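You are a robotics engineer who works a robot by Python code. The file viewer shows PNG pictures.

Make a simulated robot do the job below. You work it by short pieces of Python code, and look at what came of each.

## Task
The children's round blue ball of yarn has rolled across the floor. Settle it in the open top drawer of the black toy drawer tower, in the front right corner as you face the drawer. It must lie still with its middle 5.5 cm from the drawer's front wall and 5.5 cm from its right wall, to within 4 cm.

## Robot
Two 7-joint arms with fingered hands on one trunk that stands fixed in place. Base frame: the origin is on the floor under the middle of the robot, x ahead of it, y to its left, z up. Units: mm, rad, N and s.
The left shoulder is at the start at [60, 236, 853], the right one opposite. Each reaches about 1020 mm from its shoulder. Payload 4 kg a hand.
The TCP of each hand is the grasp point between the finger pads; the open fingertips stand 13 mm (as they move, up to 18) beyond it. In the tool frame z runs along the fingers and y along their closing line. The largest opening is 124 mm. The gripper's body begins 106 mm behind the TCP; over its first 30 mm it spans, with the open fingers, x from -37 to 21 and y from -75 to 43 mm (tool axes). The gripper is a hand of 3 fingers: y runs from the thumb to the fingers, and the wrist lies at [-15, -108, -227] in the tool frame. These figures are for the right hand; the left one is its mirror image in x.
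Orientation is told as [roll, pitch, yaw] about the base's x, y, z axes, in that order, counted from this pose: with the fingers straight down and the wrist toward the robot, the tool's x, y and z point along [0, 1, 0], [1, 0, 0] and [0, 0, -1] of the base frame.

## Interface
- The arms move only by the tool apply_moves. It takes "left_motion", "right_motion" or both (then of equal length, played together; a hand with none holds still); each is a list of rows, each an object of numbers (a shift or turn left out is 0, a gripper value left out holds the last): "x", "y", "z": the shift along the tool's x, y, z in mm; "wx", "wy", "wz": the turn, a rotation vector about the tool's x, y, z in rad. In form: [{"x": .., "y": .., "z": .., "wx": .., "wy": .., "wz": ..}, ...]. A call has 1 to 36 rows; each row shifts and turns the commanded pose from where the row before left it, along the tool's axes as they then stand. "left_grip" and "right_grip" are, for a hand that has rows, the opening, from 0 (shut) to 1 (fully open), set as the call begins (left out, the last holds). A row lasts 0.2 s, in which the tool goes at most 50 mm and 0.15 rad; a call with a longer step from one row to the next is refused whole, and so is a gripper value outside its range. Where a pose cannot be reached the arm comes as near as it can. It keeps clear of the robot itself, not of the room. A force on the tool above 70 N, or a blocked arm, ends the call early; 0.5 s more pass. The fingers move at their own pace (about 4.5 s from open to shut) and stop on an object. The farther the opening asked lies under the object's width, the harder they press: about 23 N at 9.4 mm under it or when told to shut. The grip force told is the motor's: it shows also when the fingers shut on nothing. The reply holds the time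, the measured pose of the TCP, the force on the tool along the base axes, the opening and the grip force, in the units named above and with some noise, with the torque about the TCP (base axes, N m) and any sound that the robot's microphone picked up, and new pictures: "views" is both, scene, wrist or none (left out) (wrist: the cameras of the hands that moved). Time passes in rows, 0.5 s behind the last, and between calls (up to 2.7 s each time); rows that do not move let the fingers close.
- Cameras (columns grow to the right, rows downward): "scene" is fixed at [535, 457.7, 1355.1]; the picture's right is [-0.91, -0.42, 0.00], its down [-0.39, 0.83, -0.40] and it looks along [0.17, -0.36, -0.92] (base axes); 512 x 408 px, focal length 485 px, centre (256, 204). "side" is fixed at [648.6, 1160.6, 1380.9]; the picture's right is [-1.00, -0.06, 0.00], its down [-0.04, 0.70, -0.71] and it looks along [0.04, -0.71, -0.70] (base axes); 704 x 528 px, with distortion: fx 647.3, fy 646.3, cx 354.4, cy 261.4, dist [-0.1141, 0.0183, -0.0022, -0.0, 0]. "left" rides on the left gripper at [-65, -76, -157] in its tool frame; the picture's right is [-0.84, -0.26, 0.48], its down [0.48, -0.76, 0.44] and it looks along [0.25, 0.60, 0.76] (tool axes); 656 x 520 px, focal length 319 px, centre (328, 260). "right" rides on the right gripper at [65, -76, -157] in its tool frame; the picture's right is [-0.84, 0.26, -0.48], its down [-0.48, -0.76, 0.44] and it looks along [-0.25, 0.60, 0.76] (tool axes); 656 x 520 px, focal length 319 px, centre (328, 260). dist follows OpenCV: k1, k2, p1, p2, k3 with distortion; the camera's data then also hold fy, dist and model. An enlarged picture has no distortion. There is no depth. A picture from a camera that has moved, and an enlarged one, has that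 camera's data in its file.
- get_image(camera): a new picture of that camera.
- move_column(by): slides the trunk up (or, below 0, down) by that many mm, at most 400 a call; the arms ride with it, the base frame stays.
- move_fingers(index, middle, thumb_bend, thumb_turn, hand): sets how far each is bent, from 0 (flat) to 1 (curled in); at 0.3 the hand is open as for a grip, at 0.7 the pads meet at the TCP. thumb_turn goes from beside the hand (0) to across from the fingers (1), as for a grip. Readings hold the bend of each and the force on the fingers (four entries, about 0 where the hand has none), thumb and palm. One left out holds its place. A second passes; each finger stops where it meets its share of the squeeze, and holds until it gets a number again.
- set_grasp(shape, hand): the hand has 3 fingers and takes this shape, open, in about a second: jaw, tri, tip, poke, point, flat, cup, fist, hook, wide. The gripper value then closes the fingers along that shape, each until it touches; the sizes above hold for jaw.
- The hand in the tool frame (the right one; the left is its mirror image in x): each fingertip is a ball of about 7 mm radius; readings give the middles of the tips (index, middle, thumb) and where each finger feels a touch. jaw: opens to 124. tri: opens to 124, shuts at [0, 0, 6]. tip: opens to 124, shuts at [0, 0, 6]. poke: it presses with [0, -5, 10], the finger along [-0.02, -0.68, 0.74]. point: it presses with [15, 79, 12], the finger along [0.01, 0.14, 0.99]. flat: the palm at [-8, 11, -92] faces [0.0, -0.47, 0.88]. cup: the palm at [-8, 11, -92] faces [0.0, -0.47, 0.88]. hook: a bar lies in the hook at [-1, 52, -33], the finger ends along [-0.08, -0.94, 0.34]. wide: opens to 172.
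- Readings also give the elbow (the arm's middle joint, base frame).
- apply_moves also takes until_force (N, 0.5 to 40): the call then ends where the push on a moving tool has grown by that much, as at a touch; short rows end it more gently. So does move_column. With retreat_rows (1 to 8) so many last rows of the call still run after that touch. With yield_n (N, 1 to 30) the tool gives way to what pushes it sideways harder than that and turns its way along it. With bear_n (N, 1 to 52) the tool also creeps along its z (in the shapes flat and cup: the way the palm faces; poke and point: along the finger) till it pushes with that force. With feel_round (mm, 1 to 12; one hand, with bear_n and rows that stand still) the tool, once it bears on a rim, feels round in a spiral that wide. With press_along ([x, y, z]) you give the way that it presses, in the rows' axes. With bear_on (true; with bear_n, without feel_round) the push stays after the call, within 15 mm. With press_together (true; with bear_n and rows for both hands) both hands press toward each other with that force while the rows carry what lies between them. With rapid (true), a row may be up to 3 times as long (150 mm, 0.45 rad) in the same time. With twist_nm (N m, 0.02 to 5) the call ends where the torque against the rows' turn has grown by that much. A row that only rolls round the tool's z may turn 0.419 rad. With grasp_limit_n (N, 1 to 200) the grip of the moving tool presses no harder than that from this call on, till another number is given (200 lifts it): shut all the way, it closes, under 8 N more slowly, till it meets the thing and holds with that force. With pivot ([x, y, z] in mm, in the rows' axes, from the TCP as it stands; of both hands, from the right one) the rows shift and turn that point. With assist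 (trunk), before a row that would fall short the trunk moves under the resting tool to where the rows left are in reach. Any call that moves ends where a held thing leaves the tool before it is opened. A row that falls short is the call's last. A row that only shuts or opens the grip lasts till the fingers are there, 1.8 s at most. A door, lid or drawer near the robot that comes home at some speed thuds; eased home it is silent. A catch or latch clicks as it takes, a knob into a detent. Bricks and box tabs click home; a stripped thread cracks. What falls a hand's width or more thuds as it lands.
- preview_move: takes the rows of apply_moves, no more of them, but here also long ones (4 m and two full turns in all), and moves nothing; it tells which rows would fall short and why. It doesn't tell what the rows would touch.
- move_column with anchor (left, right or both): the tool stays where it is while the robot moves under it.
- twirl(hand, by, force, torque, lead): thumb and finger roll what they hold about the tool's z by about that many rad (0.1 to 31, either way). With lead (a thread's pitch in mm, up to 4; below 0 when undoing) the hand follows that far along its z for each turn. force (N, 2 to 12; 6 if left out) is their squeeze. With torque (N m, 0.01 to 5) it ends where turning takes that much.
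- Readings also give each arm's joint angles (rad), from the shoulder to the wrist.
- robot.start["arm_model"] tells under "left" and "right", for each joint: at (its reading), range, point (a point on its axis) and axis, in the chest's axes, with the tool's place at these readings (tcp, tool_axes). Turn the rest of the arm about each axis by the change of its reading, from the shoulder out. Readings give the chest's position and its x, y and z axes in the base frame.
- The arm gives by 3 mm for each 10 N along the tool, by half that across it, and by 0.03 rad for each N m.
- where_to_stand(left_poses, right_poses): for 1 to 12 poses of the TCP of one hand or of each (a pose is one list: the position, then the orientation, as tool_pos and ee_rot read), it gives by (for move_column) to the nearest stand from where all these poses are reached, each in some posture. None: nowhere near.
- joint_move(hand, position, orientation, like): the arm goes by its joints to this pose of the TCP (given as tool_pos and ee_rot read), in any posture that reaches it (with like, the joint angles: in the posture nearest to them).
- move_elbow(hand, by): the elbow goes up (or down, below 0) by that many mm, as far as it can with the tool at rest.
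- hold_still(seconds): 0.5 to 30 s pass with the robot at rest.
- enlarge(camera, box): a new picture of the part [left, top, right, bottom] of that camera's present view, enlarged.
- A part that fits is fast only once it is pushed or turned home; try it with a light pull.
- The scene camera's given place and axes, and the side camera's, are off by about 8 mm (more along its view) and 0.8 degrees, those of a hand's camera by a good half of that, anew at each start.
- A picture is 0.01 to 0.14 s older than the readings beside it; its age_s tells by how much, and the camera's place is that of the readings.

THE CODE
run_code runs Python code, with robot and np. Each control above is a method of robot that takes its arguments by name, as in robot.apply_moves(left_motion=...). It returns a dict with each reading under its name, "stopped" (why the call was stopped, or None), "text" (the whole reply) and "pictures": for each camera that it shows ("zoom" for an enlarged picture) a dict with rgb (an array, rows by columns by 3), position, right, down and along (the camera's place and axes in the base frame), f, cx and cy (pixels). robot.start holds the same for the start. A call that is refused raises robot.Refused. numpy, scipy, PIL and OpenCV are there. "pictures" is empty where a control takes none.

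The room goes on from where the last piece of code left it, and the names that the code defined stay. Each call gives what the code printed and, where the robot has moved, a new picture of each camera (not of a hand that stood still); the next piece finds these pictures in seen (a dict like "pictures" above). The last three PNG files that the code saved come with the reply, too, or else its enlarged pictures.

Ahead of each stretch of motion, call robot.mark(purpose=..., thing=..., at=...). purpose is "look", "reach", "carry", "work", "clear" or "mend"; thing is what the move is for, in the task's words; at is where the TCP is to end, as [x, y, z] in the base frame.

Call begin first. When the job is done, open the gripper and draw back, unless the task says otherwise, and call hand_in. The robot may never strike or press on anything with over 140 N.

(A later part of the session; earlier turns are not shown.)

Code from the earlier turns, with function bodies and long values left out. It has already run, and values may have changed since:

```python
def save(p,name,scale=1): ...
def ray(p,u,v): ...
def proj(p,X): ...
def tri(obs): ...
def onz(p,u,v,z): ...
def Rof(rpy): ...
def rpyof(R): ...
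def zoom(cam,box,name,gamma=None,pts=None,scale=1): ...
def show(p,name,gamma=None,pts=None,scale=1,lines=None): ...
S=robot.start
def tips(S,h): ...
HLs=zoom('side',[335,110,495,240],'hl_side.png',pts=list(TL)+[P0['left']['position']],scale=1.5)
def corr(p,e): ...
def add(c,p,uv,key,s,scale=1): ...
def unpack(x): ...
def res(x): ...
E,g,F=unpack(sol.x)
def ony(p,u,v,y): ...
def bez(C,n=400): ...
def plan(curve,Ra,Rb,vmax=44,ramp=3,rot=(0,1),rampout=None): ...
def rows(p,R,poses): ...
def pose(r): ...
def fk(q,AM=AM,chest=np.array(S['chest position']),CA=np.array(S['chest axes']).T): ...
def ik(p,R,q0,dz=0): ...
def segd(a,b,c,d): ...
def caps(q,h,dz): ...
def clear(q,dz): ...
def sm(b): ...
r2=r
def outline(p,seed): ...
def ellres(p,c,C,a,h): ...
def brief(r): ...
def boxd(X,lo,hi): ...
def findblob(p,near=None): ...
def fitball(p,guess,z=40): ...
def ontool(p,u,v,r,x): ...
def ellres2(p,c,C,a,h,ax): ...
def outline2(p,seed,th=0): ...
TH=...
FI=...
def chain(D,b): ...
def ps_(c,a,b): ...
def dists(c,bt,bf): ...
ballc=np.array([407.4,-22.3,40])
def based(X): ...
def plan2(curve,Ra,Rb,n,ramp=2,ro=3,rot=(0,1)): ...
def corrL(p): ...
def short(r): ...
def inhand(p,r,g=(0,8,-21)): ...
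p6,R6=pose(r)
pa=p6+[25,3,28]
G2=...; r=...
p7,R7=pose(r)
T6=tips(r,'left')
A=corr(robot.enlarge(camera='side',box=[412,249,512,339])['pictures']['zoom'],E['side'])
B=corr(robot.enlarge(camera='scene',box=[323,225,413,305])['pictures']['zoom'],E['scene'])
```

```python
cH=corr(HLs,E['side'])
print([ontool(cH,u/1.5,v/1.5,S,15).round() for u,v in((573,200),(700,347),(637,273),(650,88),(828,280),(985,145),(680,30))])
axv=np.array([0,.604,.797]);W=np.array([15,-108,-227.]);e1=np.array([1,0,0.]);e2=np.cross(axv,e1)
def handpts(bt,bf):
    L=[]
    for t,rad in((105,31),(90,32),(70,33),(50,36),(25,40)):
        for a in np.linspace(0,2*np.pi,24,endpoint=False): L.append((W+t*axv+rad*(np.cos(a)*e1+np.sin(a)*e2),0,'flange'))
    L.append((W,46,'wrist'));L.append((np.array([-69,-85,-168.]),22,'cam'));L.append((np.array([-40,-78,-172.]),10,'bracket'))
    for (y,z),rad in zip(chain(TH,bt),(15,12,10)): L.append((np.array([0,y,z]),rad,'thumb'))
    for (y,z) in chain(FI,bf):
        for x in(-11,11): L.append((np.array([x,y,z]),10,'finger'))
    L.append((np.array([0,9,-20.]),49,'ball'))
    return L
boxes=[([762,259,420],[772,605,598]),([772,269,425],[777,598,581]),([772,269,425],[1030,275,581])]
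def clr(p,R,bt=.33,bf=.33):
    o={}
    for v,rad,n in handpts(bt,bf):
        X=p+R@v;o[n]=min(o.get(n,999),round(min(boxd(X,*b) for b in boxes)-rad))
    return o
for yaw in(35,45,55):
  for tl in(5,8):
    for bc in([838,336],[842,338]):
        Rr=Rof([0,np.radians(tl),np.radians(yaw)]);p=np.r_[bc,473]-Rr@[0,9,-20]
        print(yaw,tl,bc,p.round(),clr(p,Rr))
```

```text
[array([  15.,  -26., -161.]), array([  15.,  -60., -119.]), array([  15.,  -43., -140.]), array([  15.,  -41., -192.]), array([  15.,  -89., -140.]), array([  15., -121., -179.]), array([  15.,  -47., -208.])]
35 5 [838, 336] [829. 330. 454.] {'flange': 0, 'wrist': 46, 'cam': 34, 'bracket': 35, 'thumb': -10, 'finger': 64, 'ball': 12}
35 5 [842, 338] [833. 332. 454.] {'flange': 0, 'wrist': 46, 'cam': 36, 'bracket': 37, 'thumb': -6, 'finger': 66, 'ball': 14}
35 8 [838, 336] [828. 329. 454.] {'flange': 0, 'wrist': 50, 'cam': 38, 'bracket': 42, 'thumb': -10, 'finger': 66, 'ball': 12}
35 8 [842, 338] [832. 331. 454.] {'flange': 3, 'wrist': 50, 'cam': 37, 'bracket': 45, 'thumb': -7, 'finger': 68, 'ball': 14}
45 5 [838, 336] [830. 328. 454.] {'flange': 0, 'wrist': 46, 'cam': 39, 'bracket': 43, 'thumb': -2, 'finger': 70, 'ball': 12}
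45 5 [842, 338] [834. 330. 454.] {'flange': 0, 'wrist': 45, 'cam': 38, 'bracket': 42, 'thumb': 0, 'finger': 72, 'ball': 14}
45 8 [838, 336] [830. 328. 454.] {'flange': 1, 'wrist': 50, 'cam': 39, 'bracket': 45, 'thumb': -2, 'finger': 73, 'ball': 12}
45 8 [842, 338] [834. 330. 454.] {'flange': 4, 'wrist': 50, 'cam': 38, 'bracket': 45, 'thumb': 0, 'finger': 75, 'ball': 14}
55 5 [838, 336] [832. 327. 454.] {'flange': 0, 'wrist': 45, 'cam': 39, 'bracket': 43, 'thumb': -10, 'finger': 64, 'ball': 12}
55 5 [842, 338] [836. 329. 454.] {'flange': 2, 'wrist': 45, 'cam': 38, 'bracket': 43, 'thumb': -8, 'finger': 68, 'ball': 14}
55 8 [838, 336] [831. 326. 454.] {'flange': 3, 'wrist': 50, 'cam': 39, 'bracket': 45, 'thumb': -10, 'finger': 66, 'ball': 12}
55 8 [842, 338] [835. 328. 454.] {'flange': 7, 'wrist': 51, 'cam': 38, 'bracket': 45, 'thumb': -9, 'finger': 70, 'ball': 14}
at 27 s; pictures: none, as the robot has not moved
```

```python
for tl,ln in((10,0),(10,5),(12,4),(12,6)):
    Rr=Rof([np.radians(ln),np.radians(tl),np.radians(45)])
    print(tl,ln,(Rr@W).round(),(Rr@[0,9,-20]).round(),clr(np.array([837,335,457.]),Rr,.345,.345),'tips low',[(Rr@[x,y,5])[2].round()-8 for x in(-9,9) for y in(43,62)])
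Rp=Rof([np.radians(4),np.radians(11),np.radians(45)])
above=np.array([837,335,645.])
cv=bez([p7,[470,10,260],[520,290,700],[760,335,775],above])
psC=plan(cv,R7,Rp,vmax=40,ramp=5,rampout=4,rot=(0.02,0.85))
qR=np.array(r2['right_joint angles'])
def clear2(q,dz=-121):
    A=caps(q,'left',dz);B=caps(qR,'right',dz)
    return min((round(segd(a[0],a[1],b[0],b[1])-a[2]-b[2]),ka,kb) for ka,a in A.items() for kb,b in B.items())
q=np.array(r['left_joint angles'])
for p,R in psC+[(np.array([837,335,550.]),Rp),(np.array([837,335,452.]),Rp)]:
    q,e=ik(p,R,q,-121)
    print(p.round(),min(clr(p,R,.43,.47).values()),round(based(p+R@W)-46),q.round(2),round(e,1),clear2(q))
print(len(psC),robot.preview_move(left_motion=rows(p7,R7,psC+[(np.array([837,335,550.]),Rp),(np.array([837,335,445.]),Rp)]))['text'])
```

```text
10 0 [-58. -37. 242.] [ 9.  9. 18.] {'flange': 11, 'wrist': 56, 'cam': 38, 'bracket': 49, 'thumb': 7, 'finger': 82, 'ball': 20} tips low [np.float64(-20.0), np.float64(-24.0), np.float64(-20.0), np.float64(-24.0)]
10 5 [-44. -51. 243.] [10.  7. 18.] {'flange': 19, 'wrist': 58, 'cam': 37, 'bracket': 45, 'thumb': 6, 'finger': 76, 'ball': 18} tips low [np.float64(-21.0), np.float64(-24.0), np.float64(-20.0), np.float64(-23.0)]
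12 4 [-41. -42. 245.] [10.  8. 18.] {'flange': 22, 'wrist': 61, 'cam': 37, 'bracket': 47, 'thumb': 7, 'finger': 79, 'ball': 19} tips low [np.float64(-22.0), np.float64(-26.0), np.float64(-21.0), np.float64(-25.0)]
12 6 [-35. -48. 245.] [11.  8. 18.] {'flange': 25, 'wrist': 62, 'cam': 36, 'bracket': 46, 'thumb': 6, 'finger': 77, 'ball': 19} tips low [np.float64(-23.0), np.float64(-27.0), np.float64(-21.0), np.float64(-25.0)]
[433. -27.  53.] 464 79 [-0.44  1.96  0.04  1.12  2.08 -1.06 -0.  ] 0.0 (113, 'fore', 'thumb')
[435. -24.  65.] 456 83 [-0.44  1.92  0.04  1.17  2.08 -1.06  0.01] 0.0 (107, 'fore', 'thumb')
[439. -20.  84.] 444 92 [-0.45  1.86  0.04  1.24  2.08 -1.05  0.02] 0.0 (99, 'fore', 'thumb')
[443. -12. 108.] 428 106 [-0.45  1.79  0.04  1.33  2.07 -1.04  0.03] 0.0 (90, 'fore', 'thumb')
[448.  -2. 139.] 408 126 [-0.45  1.71  0.03  1.43  2.06 -1.02  0.04] 0.0 (82, 'fore', 'thumb')
[454.  12. 174.] 381 154 [-0.44  1.61  0.03  1.54  2.04 -1.01  0.03] 0.0 (76, 'fore', 'thumb')
[461.  26. 209.] 354 183 [-0.44  1.51  0.02  1.65  2.01 -1.    0.  ] 0.0 (73, 'fore', 'cam')
[468.  42. 244.] 329 215 [-0.43  1.41  0.02  1.74  1.99 -0.99 -0.03] 0.0 (71, 'fore', 'cam')
[476.  58. 279.] 301 247 [-0.42  1.31  0.01  1.82  1.96 -0.98 -0.08] 0.0 (72, 'fore', 'cam')
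[484.  74. 313.] 275 280 [-0.4   1.21  0.01  1.89  1.93 -0.97 -0.15] 0.0 (74, 'fore', 'cam')
[493.  91. 346.] 251 313 [-0.39  1.11  0.    1.95  1.91 -0.96 -0.23] 0.0 (75, 'fore', 'cam')
[503. 109. 380.] 230 347 [-0.36  1.01  0.    2.    1.89 -0.96 -0.33] 0.0 (77, 'fore', 'cam')
[513. 126. 413.] 210 381 [-0.33  0.92  0.01  2.03  1.88 -0.96 -0.45] 0.0 (88, 'fore', 'cam')
[525. 144. 445.] 190 415 [-0.3   0.82  0.01  2.05  1.87 -0.95 -0.58] 0.0 (108, 'fore', 'cam')
[538. 162. 477.] 170 450 [-0.27  0.74  0.02  2.05  1.88 -0.95 -0.72] 0.0 (134, 'fore', 'cam')
[552. 180. 508.] 150 484 [-0.23  0.66  0.04  2.04  1.9  -0.94 -0.88] 0.0 (164, 'fore', 'cam')
[567. 198. 539.] 130 519 [-0.19  0.6   0.05  2.01  1.93 -0.94 -1.04] 0.0 (197, 'fore', 'cam')
[584. 217. 568.] 109 553 [-0.14  0.55  0.07  1.96  1.98 -0.95 -1.21] 0.0 (232, 'fore', 'cam')
[603. 235. 597.] 94 587 [-0.1   0.51  0.09  1.89  2.02 -0.96 -1.37] 0.0 (263, 'cam', 'cam')
[624. 253. 624.] 81 621 [-0.06  0.5   0.11  1.8   2.07 -0.98 -1.52] 0.0 (294, 'thumb', 'cam')
[648. 270. 649.] 70 654 [-0.02  0.5   0.13  1.7   2.12 -1.01 -1.67] 0.0 (316, 'thumb', 'cam')
[676. 288. 670.] 67 685 [ 0.01  0.53  0.14  1.57  2.16 -1.05 -1.8 ] 0.0 (331, 'upper', 'upper')
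[707. 303. 687.] 67 714 [ 0.03  0.59  0.16  1.42  2.19 -1.09 -1.9 ] 0.0 (331, 'upper', 'upper')
[742. 317. 696.] 67 739 [ 0.04  0.67  0.17  1.24  2.22 -1.14 -2.  ] 0.0 (331, 'upper', 'upper')
[778. 328. 692.] 64 755 [ 0.05  0.78  0.17  1.04  2.23 -1.19 -2.08] 0.0 (331, 'upper', 'upper')
[806. 333. 679.] 59 759 [ 0.05  0.88  0.17  0.88  2.23 -1.22 -2.14] 0.0 (331, 'upper', 'upper')
[823. 335. 664.] 55 757 [ 0.05  0.96  0.17  0.76  2.23 -1.24 -2.18] 0.0 (331, 'upper', 'upper')
[833. 335. 652.] 52 753 [ 0.05  1.01  0.17  0.7   2.23 -1.24 -2.2 ] 0.0 (331, 'upper', 'upper')
[837. 335. 645.] 49 750 [ 0.05  1.03  0.17  0.67  2.23 -1.24 -2.21] 0.0 (331, 'upper', 'upper')
[837. 335. 550.] 15 678 [ 0.1   1.08  0.14  0.8   2.2  -1.08 -2.09] 0.0 (331, 'upper', 'upper')
[837. 335. 452.] 15 609 [ 0.13  1.2   0.11  0.82  2.16 -0.95 -2.02] 0.0 (331, 'upper', 'upper')
29 every row is in reach
left fingertips at the last pose, as now bent (base frame): [[872.0, 357.0, 430.0], [859.0, 371.0, 432.0], [802.0, 301.0, 447.0]]
at 27 s; pictures: scene, side
```

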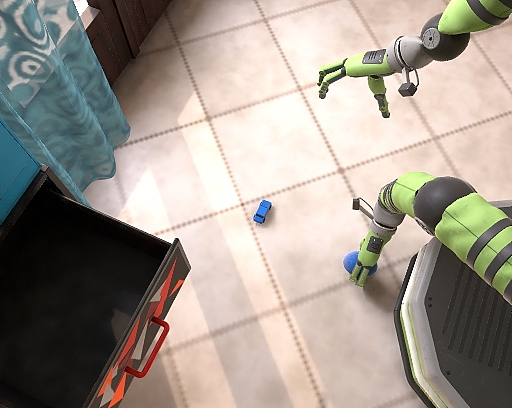

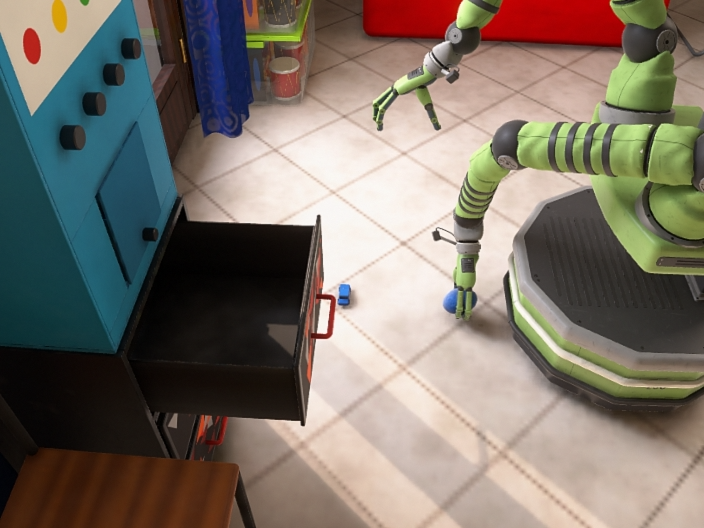

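```python
Rp=Rof([np.radians(4),np.radians(9.5),np.radians(45)])
psC=plan(cv,R7,Rp,vmax=40,ramp=5,rampout=4,rot=(0.02,0.85))
robot.mark(purpose='carry',thing='blue ball of yarn',at=[837,335,458])
r=robot.apply_moves(left_motion=rows(p7,R7,psC),views='wrist')
brief(r);r8=r
if r['stopped'] is None: print(inhand(r['pictures']['left'],r))
DL=[([777,275,580],[1030,275,580]),([777,275,580],[777,592,580]),([777,275,433],[1030,275,433]),([777,275,433],[777,592,433]),([777,275,433],[777,275,580]),([767,259,597],[767,605,597])]
show(corrL(r['pictures']['left']),'a.png',0.5,lines=DL,scale=1.5)
T8=tips(r,'left')
A=corr(robot.enlarge(camera='side',box=[200,140,380,300])['pictures']['zoom'],E['side']);show(A,'b.png',0.6,pts=list(T8),lines=DL,scale=1.5)
B=corr(robot.enlarge(camera='scene',box=[50,180,220,320])['pictures']['zoom'],E['scene']);show(B,'c.png',0.6,pts=list(T8),lines=DL,scale=2)
```

```text
stopped None
clock: 33.5
left_tool_pos: [836.0, 336.1, 643.8]
left_ee_rot: [0.066, 0.168, 0.783]
left_wrist_force: [-1.1, -0.1, -0.8]
left_torque: [-0.01, 0.01, -0.03]
left_gripper_width: 77.6
left_grasp_force: 5.9
left_shape: jaw
left_bend: [0.49, 0.49, 0.42, 0.99]
left_finger forces: [3.9, 1.7, 0.0, 0.0, 6.2, 0.0]
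left_fingertips: [[-8.5, 40.3, 4.2], [8.4, 40.8, 4.3], [-0.1, -45.3, 7.0]]
left_touch: [[-7.7, 40.3, -3.1], [7.4, 36.1, 1.4], [-3.0, -23.5, -18.9]]
left_joint angles: [0.051, 0.995, 0.159, 0.745, 2.218, -1.201, -2.164]
left_elbow: [413.1, 311.3, 903.5]
left joints allow a turn about the tool's z of: [0.698, -0.349]
trunk travel left (down, up): [-97.0, 493.0]
chest position: [1.6, 0.8, 734.5]
{'right': np.int64(398), 'top': np.int64(237), 'diag': np.int64(111), 'diag2': np.int64(737)}
at 34 s; pictures: scene, left, side, a.png, b.png, c.png
```

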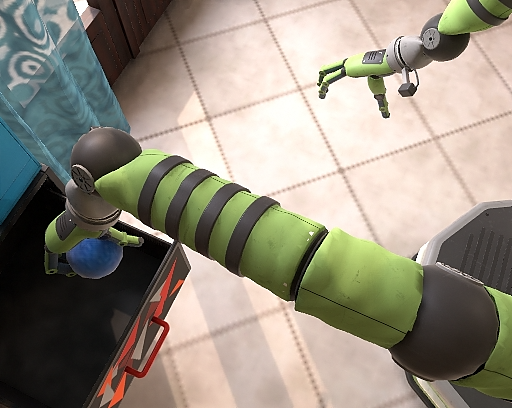

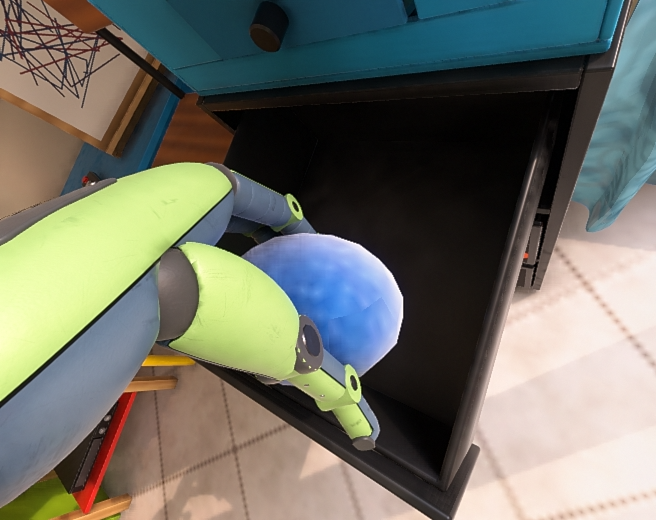

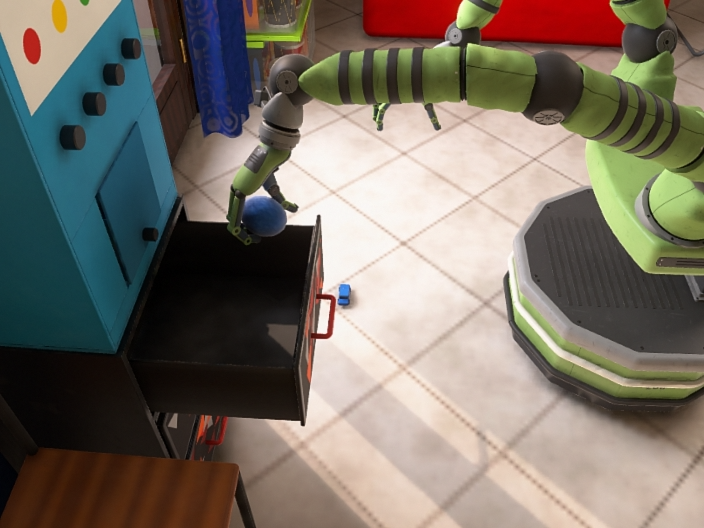

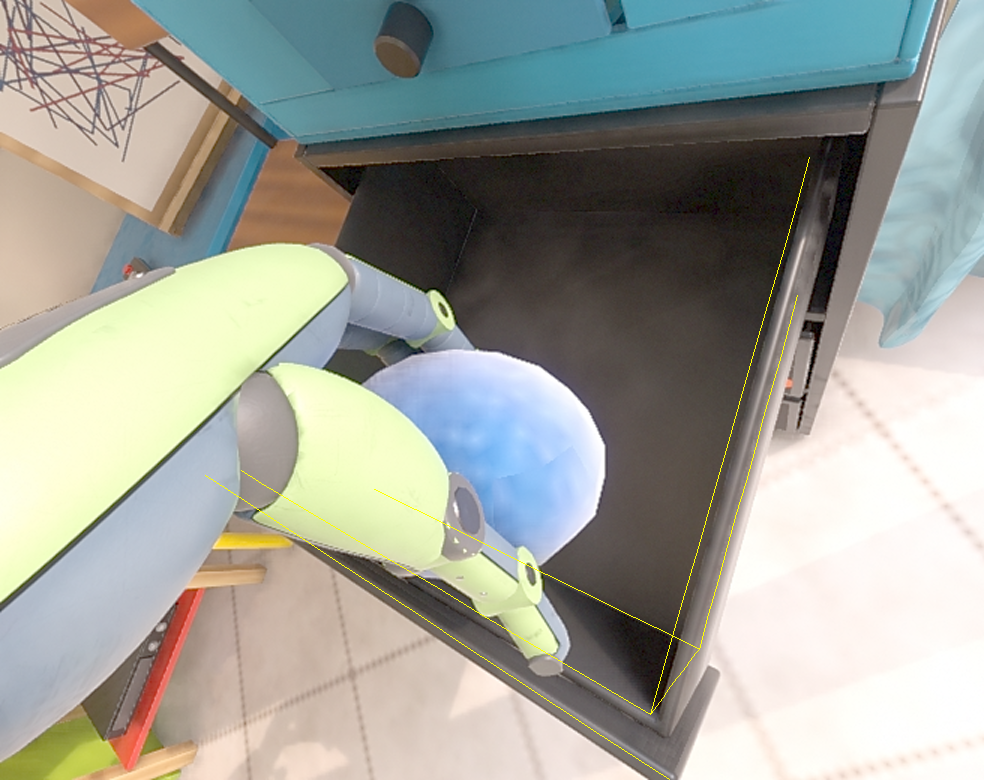

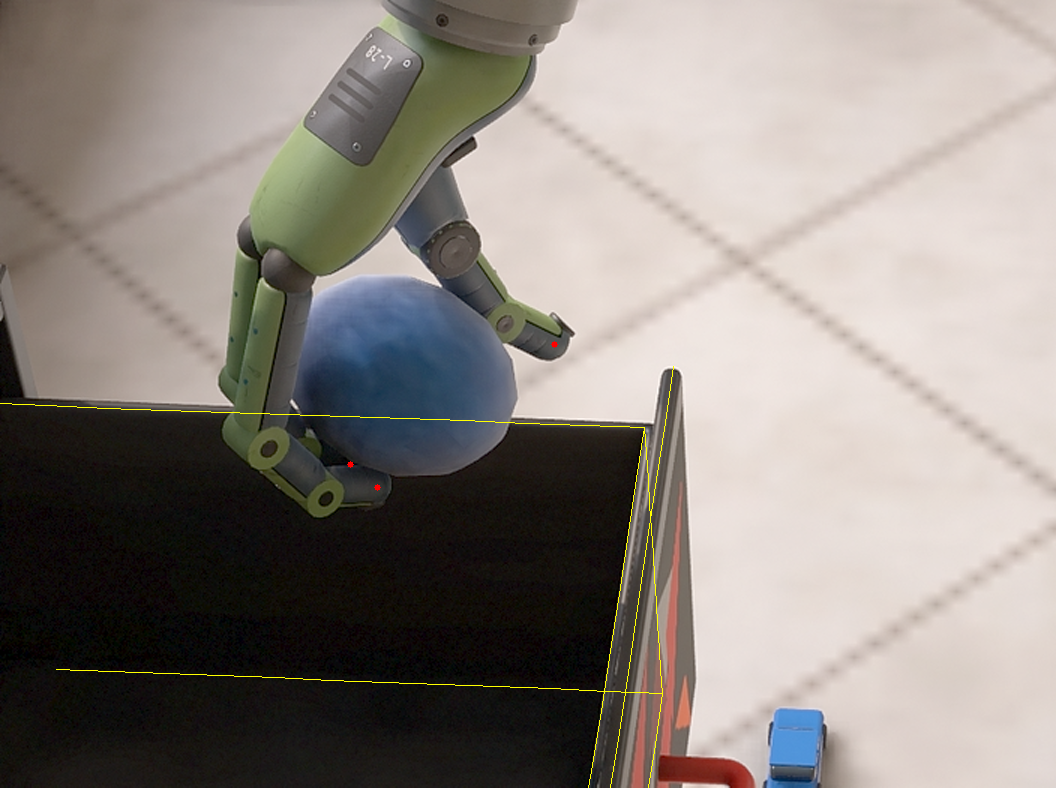

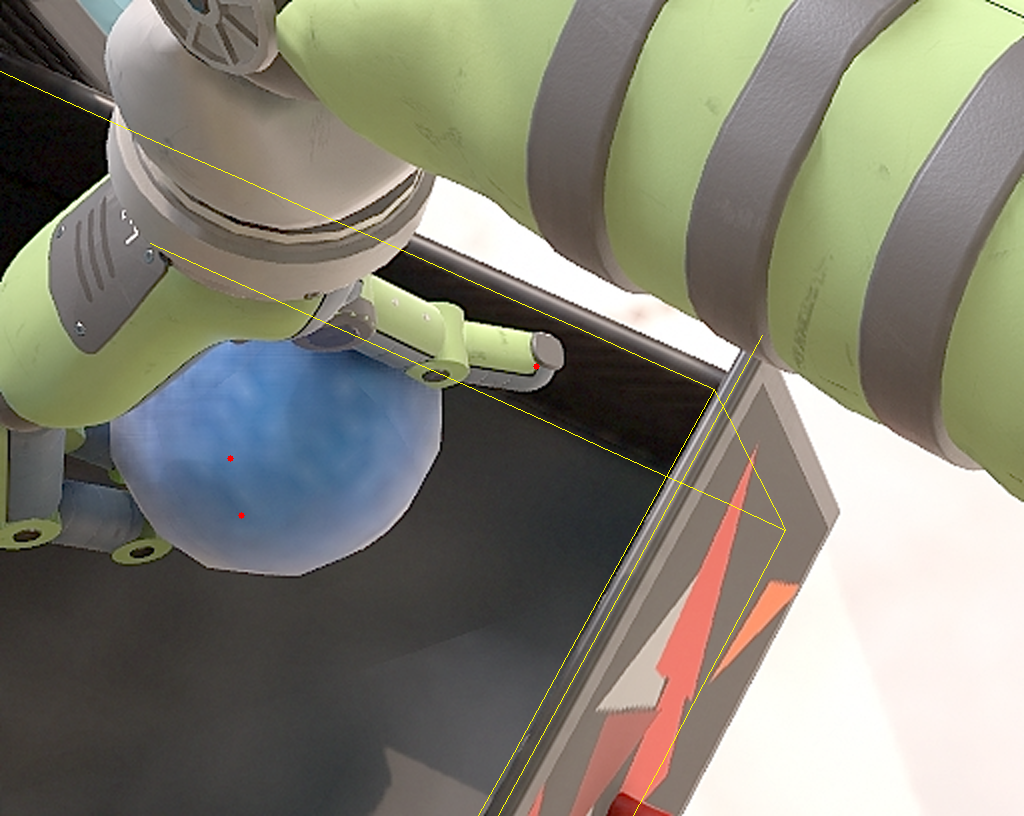

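```python
robot.mark(purpose='carry',thing='blue ball of yarn',at=[837,334,458])
p8,R8=pose(r8)
low=np.array([837,333.5,472.])
r=robot.apply_moves(left_motion=rows(p8,R8,plan(bez([p8,low]),R8,R8,vmax=30,ramp=2,rampout=3)))
short(r)
if r['stopped'] is None and np.linalg.norm(r['left_wrist_force'])<3:
    p,R=pose(r)
    r=robot.apply_moves(left_motion=rows(p,R,[(p+[0,0,-2*(i+1)],R) for i in range(10)]),until_force=2.0)
    short(r)
r9=r
T8=tips(r,'left')
G=robot.get_image(camera='left')['pictures']['left']
show(corrL(G),'a.png',0.5,scale=1.5)
A=corr(robot.enlarge(camera='side',box=[200,170,380,330])['pictures']['zoom'],E['side']);show(A,'b.png',0.5,pts=list(T8),scale=1.5)
B=corr(robot.enlarge(camera='scene',box=[50,180,220,320])['pictures']['zoom'],E['scene']);show(B,'c.png',0.5,pts=list(T8),scale=2)
```

```text
None 35.9 pos [837.1, 332.3, 472.5] F [0.2, 0.4, 0.3] w 72.0 gf 5.0 bend [0.49, 0.49, 0.45, 1.0] ff [2.9, 1.2, 0.1, 0.0, 4.5, 0.1]
   tips [[-7.5, 40.1, 5.5], [9.6, 40.3, 5.2], [-0.4, -45.3, 5.8]] touch [[-7.9, 38.9, -2.9], [7.8, 34.7, 2.1], [-1.9, -21.8, -18.9]]
stopped in row 10 (left hand): the force on the tool changed by as much as was asked; the commanded pose now lies on the row's line, as far along as the tool got 38.5 pos [836.0, 331.7, 456.1] F [0.4, -0.8, -0.1] w 77.4 gf 3.8 bend [0.49, 0.49, 0.42, 1.0] ff [2.4, 0.8, 0.0, 0.0, 3.3, 0.0]
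   tips [[-7.5, 40.1, 5.5], [9.6, 40.3, 5.2], [1.6, -46.0, 5.8]] touch [[-6.7, 38.5, -5.1], [7.4, 36.5, 0.8], [-2.1, -23.2, -17.8]]
at 39 s; pictures: scene, left, side, a.png, b.png, c.png
```

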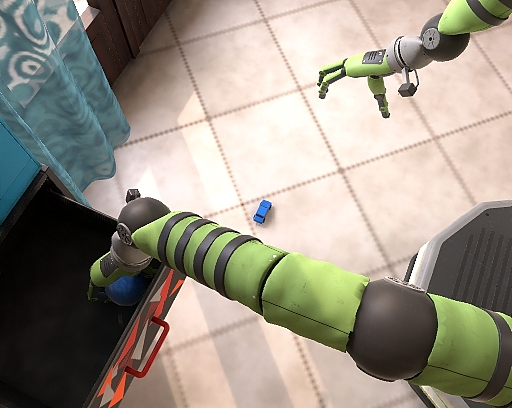

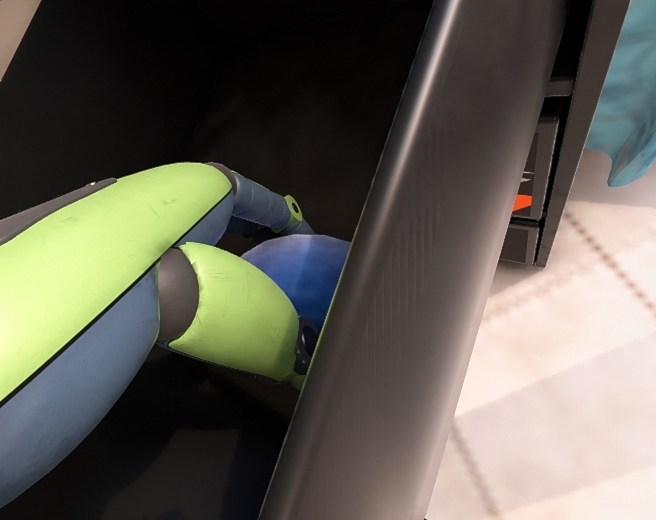

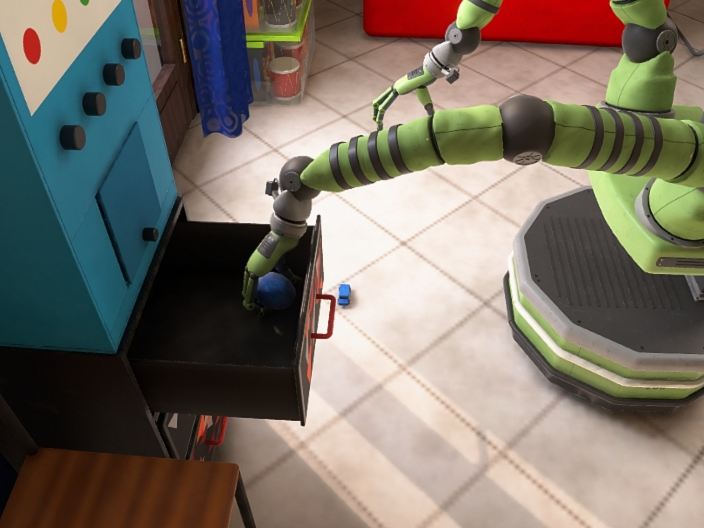

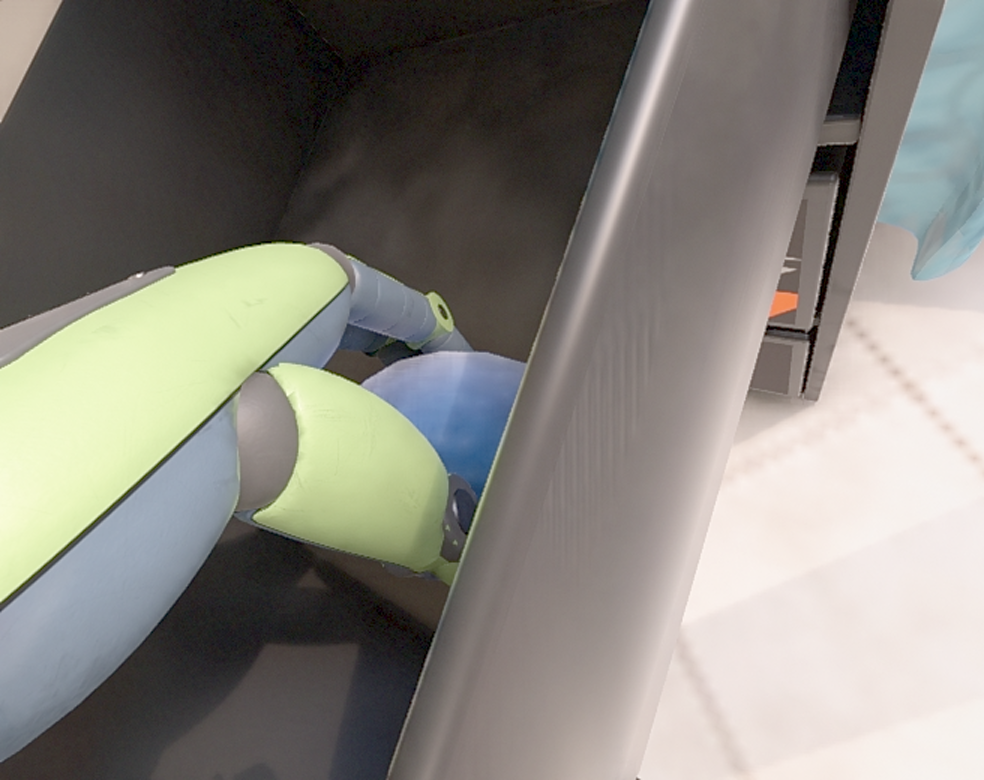

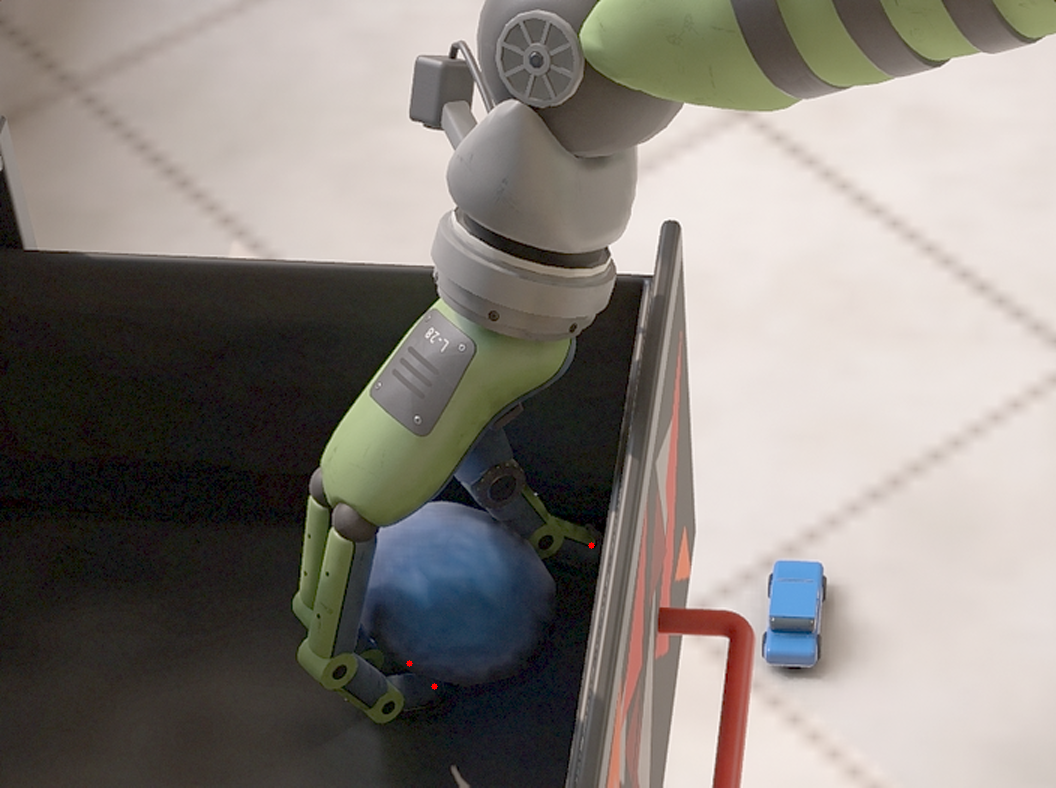

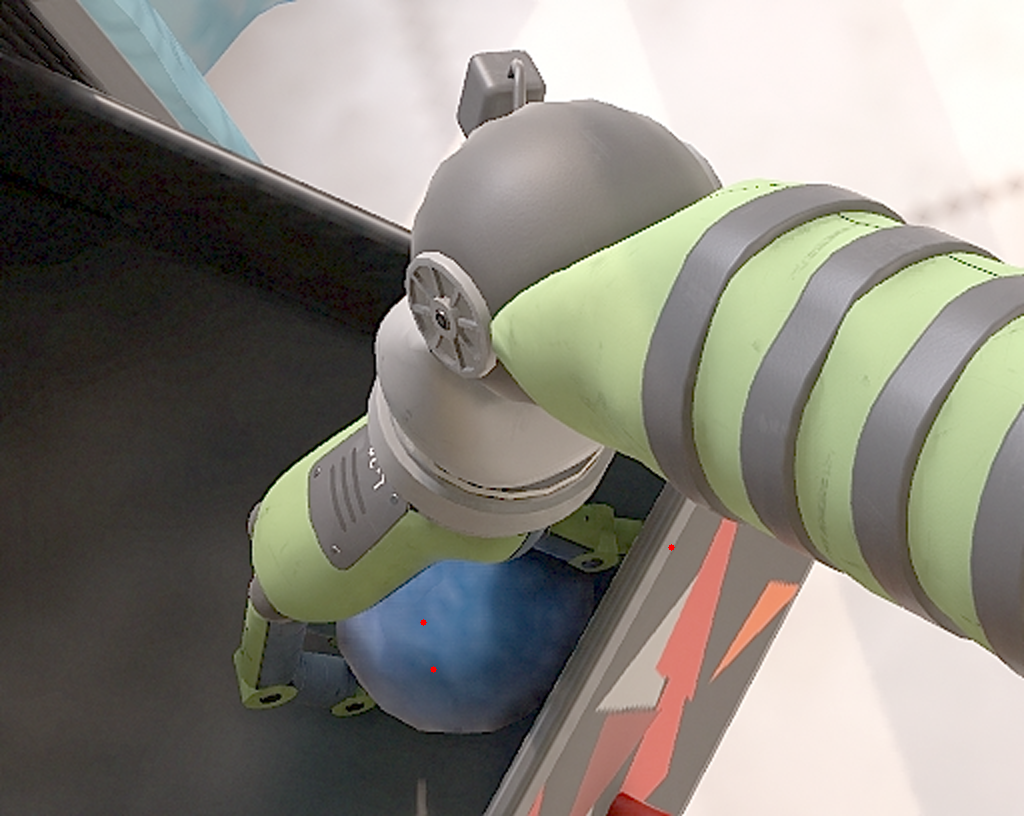

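```python
robot.mark(purpose='clear',thing='blue ball of yarn',at=[837,333,459])
p9,R9=pose(r9)
r=robot.apply_moves(left_motion=rows(p9,R9,[(p9+np.array([.5,1.5,3])*(i+1)/6,R9) for i in range(6)]),left_grip=0.89)
short(r);r10=r
T8=tips(r,'left')
A=corr(robot.enlarge(camera='side',box=[200,170,380,330])['pictures']['zoom'],E['side']);show(A,'b.png',0.5,pts=list(T8),scale=1.5)
B=corr(robot.enlarge(camera='scene',box=[50,180,220,320])['pictures']['zoom'],E['scene']);show(B,'c.png',0.5,pts=list(T8),scale=2)
```

```text
None 41.2 pos [835.9, 334.5, 458.5] F [0.5, -0.1, -0.3] w 110.9 gf 0.0 bend [0.34, 0.35, 0.34, 0.98] ff [0.0, 0.0, 0.0, 0.0, 0.0, 0.0]
   tips [[-7.5, 62.2, 5.3], [10.0, 61.4, 4.9], [-0.6, -62.4, 4.6]] touch None
at 41 s; pictures: scene, left, side, b.png, c.png
```

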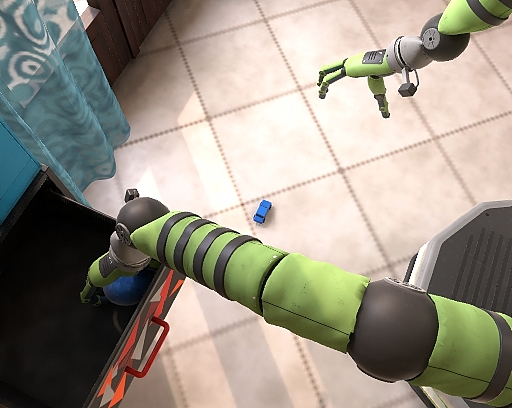

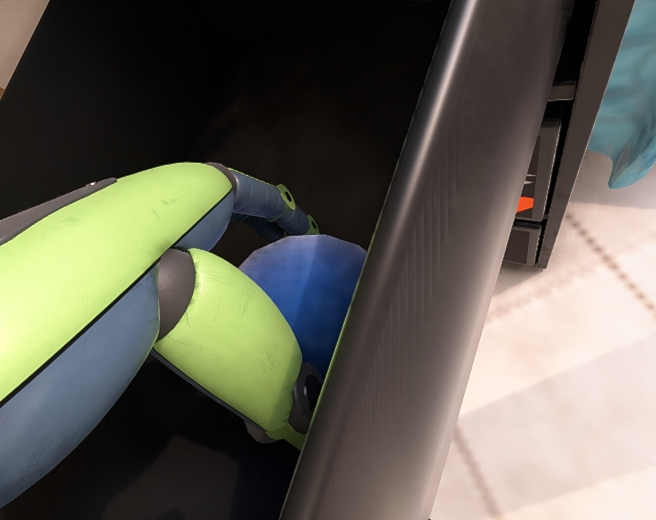

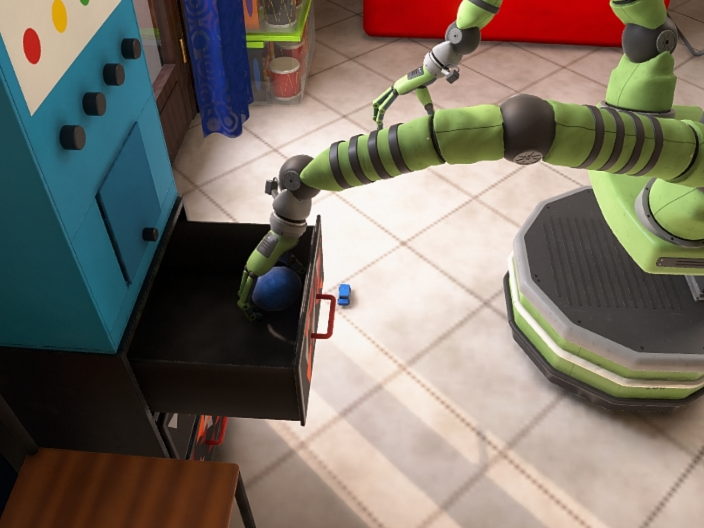

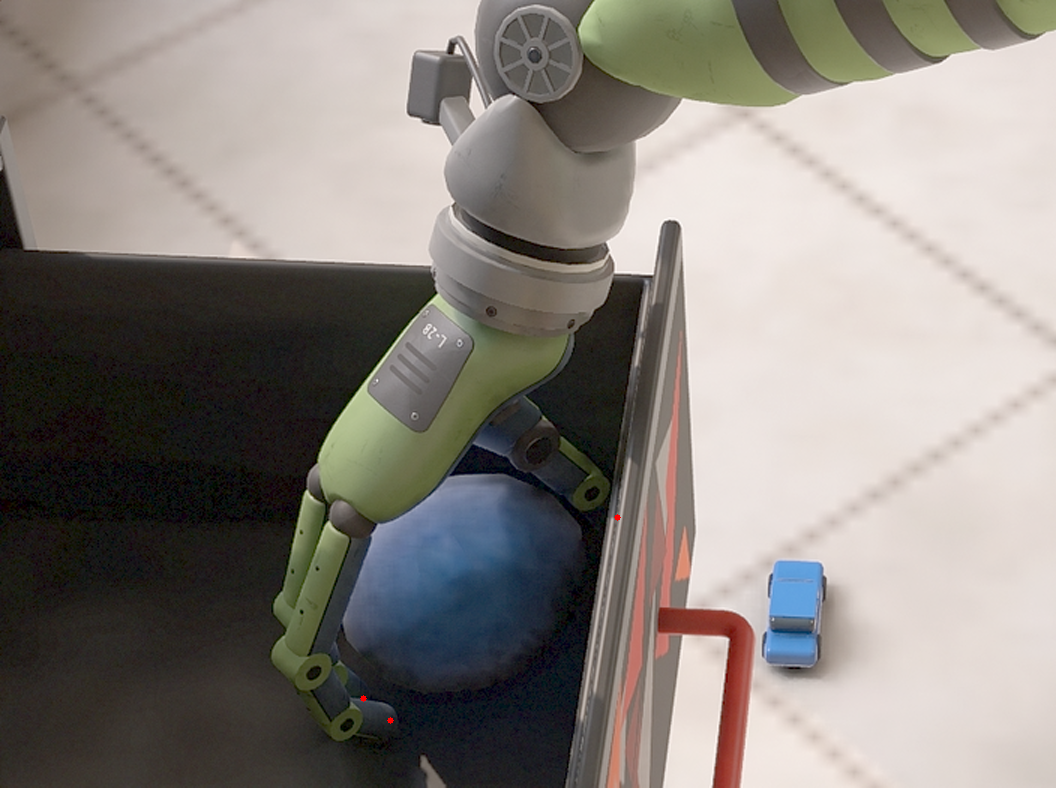

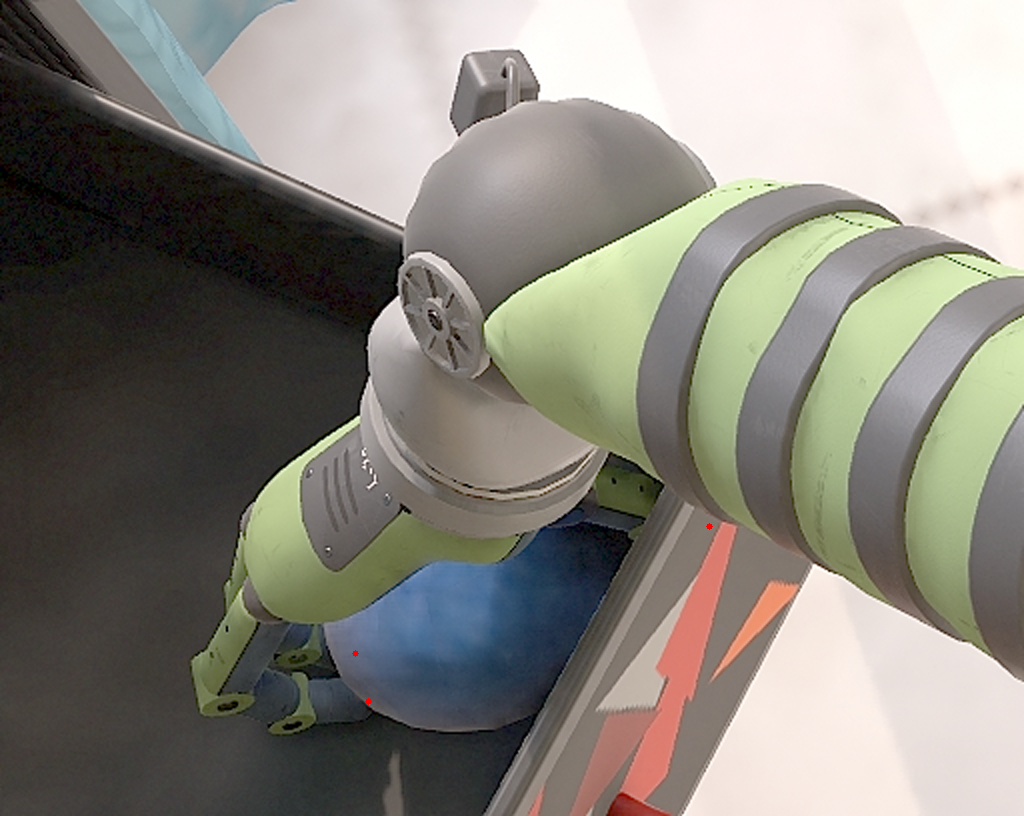

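```python
bc=onz(A,463/1.5,583/1.5,474);p10,R10=pose(r10);print(bc,R10.T@(bc-p10),proj(B,bc)*2)
d=np.array([.707,.707,0])
c1=bez([p10,p10+5*d+[0,0,15],p10+7*d+[0,0,60],p10+8*d+[0,0,150]],100)
a=c1[-1]
c2=bez([a,a+[0,0,75],[780,345,715],[690,360,715]],200)
Re=Rof([0,np.radians(5),np.radians(35)])
psW=plan(np.r_[c1,c2[1:]],R10,Re,vmax=36,ramp=4,rampout=3,rot=(0.5,1))
for p,R in psW:
    c=clr(p,R,.34,.34);c.pop('ball');print(p.round(),min(c.items(),key=lambda k:k[1]))
print(robot.preview_move(left_motion=rows(p10,R10,psW))['text'])
```

```text
[846.537 338.049 474.   ] [ -3.834   7.322 -17.253] [482.787 581.303]
[837. 336. 465.] ('thumb', 6)
[838. 337. 479.] ('thumb', 7)
[840. 338. 499.] ('thumb', 8)
[840. 339. 527.] ('thumb', 9)
[841. 340. 561.] ('thumb', 10)
[841. 340. 596.] ('thumb', 16)
[840. 340. 630.] ('thumb', 35)
[828. 341. 662.] ('thumb', 61)
[804. 344. 687.] ('thumb', 84)
[774. 348. 702.] ('finger', 91)
[741. 352. 711.] ('finger', 92)
[715. 356. 714.] ('finger', 95)
[698. 359. 715.] ('finger', 97)
[690. 360. 715.] ('finger', 98)
every row is in reach
left fingertips at the last pose, as now bent (base frame): [[745.0, 388.0, 705.0], [735.0, 403.0, 705.0], [639.0, 323.0, 717.0]]
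at 41 s; pictures: scene, side
```

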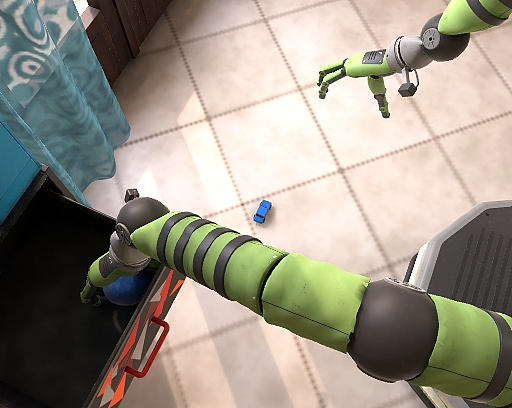

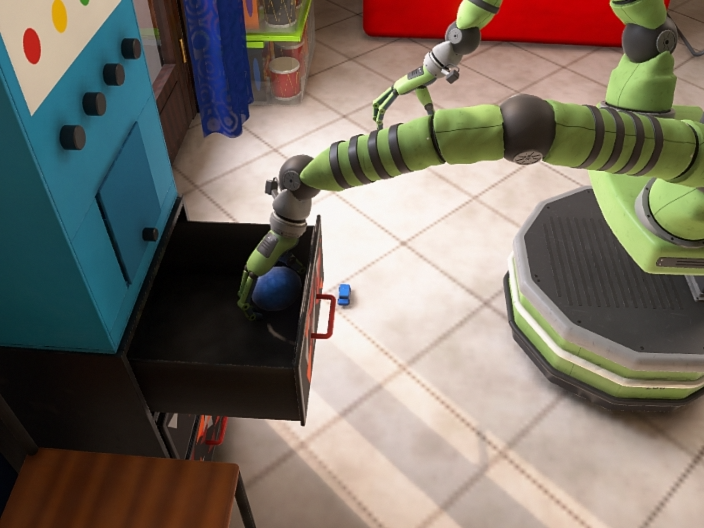

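```python
c2=bez([a,a+[0,0,75],[780,325,715],[690,300,715]],200)
psW=plan(np.r_[c1,c2[1:]],R10,R10,vmax=36,ramp=4,rampout=3)
robot.mark(purpose='clear',thing='blue ball of yarn',at=[690,300,715])
r=robot.apply_moves(left_motion=rows(p10,R10,psW))
brief(r)
A=corr(robot.enlarge(camera='side',box=[200,190,380,350])['pictures']['zoom'],E['side']);show(A,'b.png',0.5,pts=[[832,329,474]],lines=DL,scale=1.5)
B=corr(robot.enlarge(camera='scene',box=[50,190,220,330])['pictures']['zoom'],E['scene']);show(B,'c.png',0.5,pts=[[832,329,474]],lines=DL,scale=2)
```

```text
stopped None
clock: 44.4
left_tool_pos: [690.1, 299.6, 715.3]
left_ee_rot: [0.068, 0.165, 0.784]
left_wrist_force: [0.3, -0.3, 0.1]
left_torque: [0.0, -0.01, 0.0]
left_gripper_width: 110.9
left_grasp_force: 0.1
left_shape: jaw
left_bend: [0.34, 0.35, 0.34, 0.98]
left_finger forces: [0.1, 0.0, 0.1, 0.0, 0.0, 0.0]
left_fingertips: [[-7.5, 62.2, 5.3], [10.0, 61.4, 4.9], [-0.6, -62.4, 4.6]]
left_joint angles: [0.024, 0.513, 0.19, 1.475, 2.171, -1.121, -1.878]
left_elbow: [289.8, 346.6, 1041.4]
left joints allow a turn about the tool's z of: [0.873, -1.396]
trunk travel left (down, up): [-98.0, 492.0]
chest position: [1.3, 0.8, 734.9]
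at 44 s; pictures: scene, left, side, b.png, c.png
```

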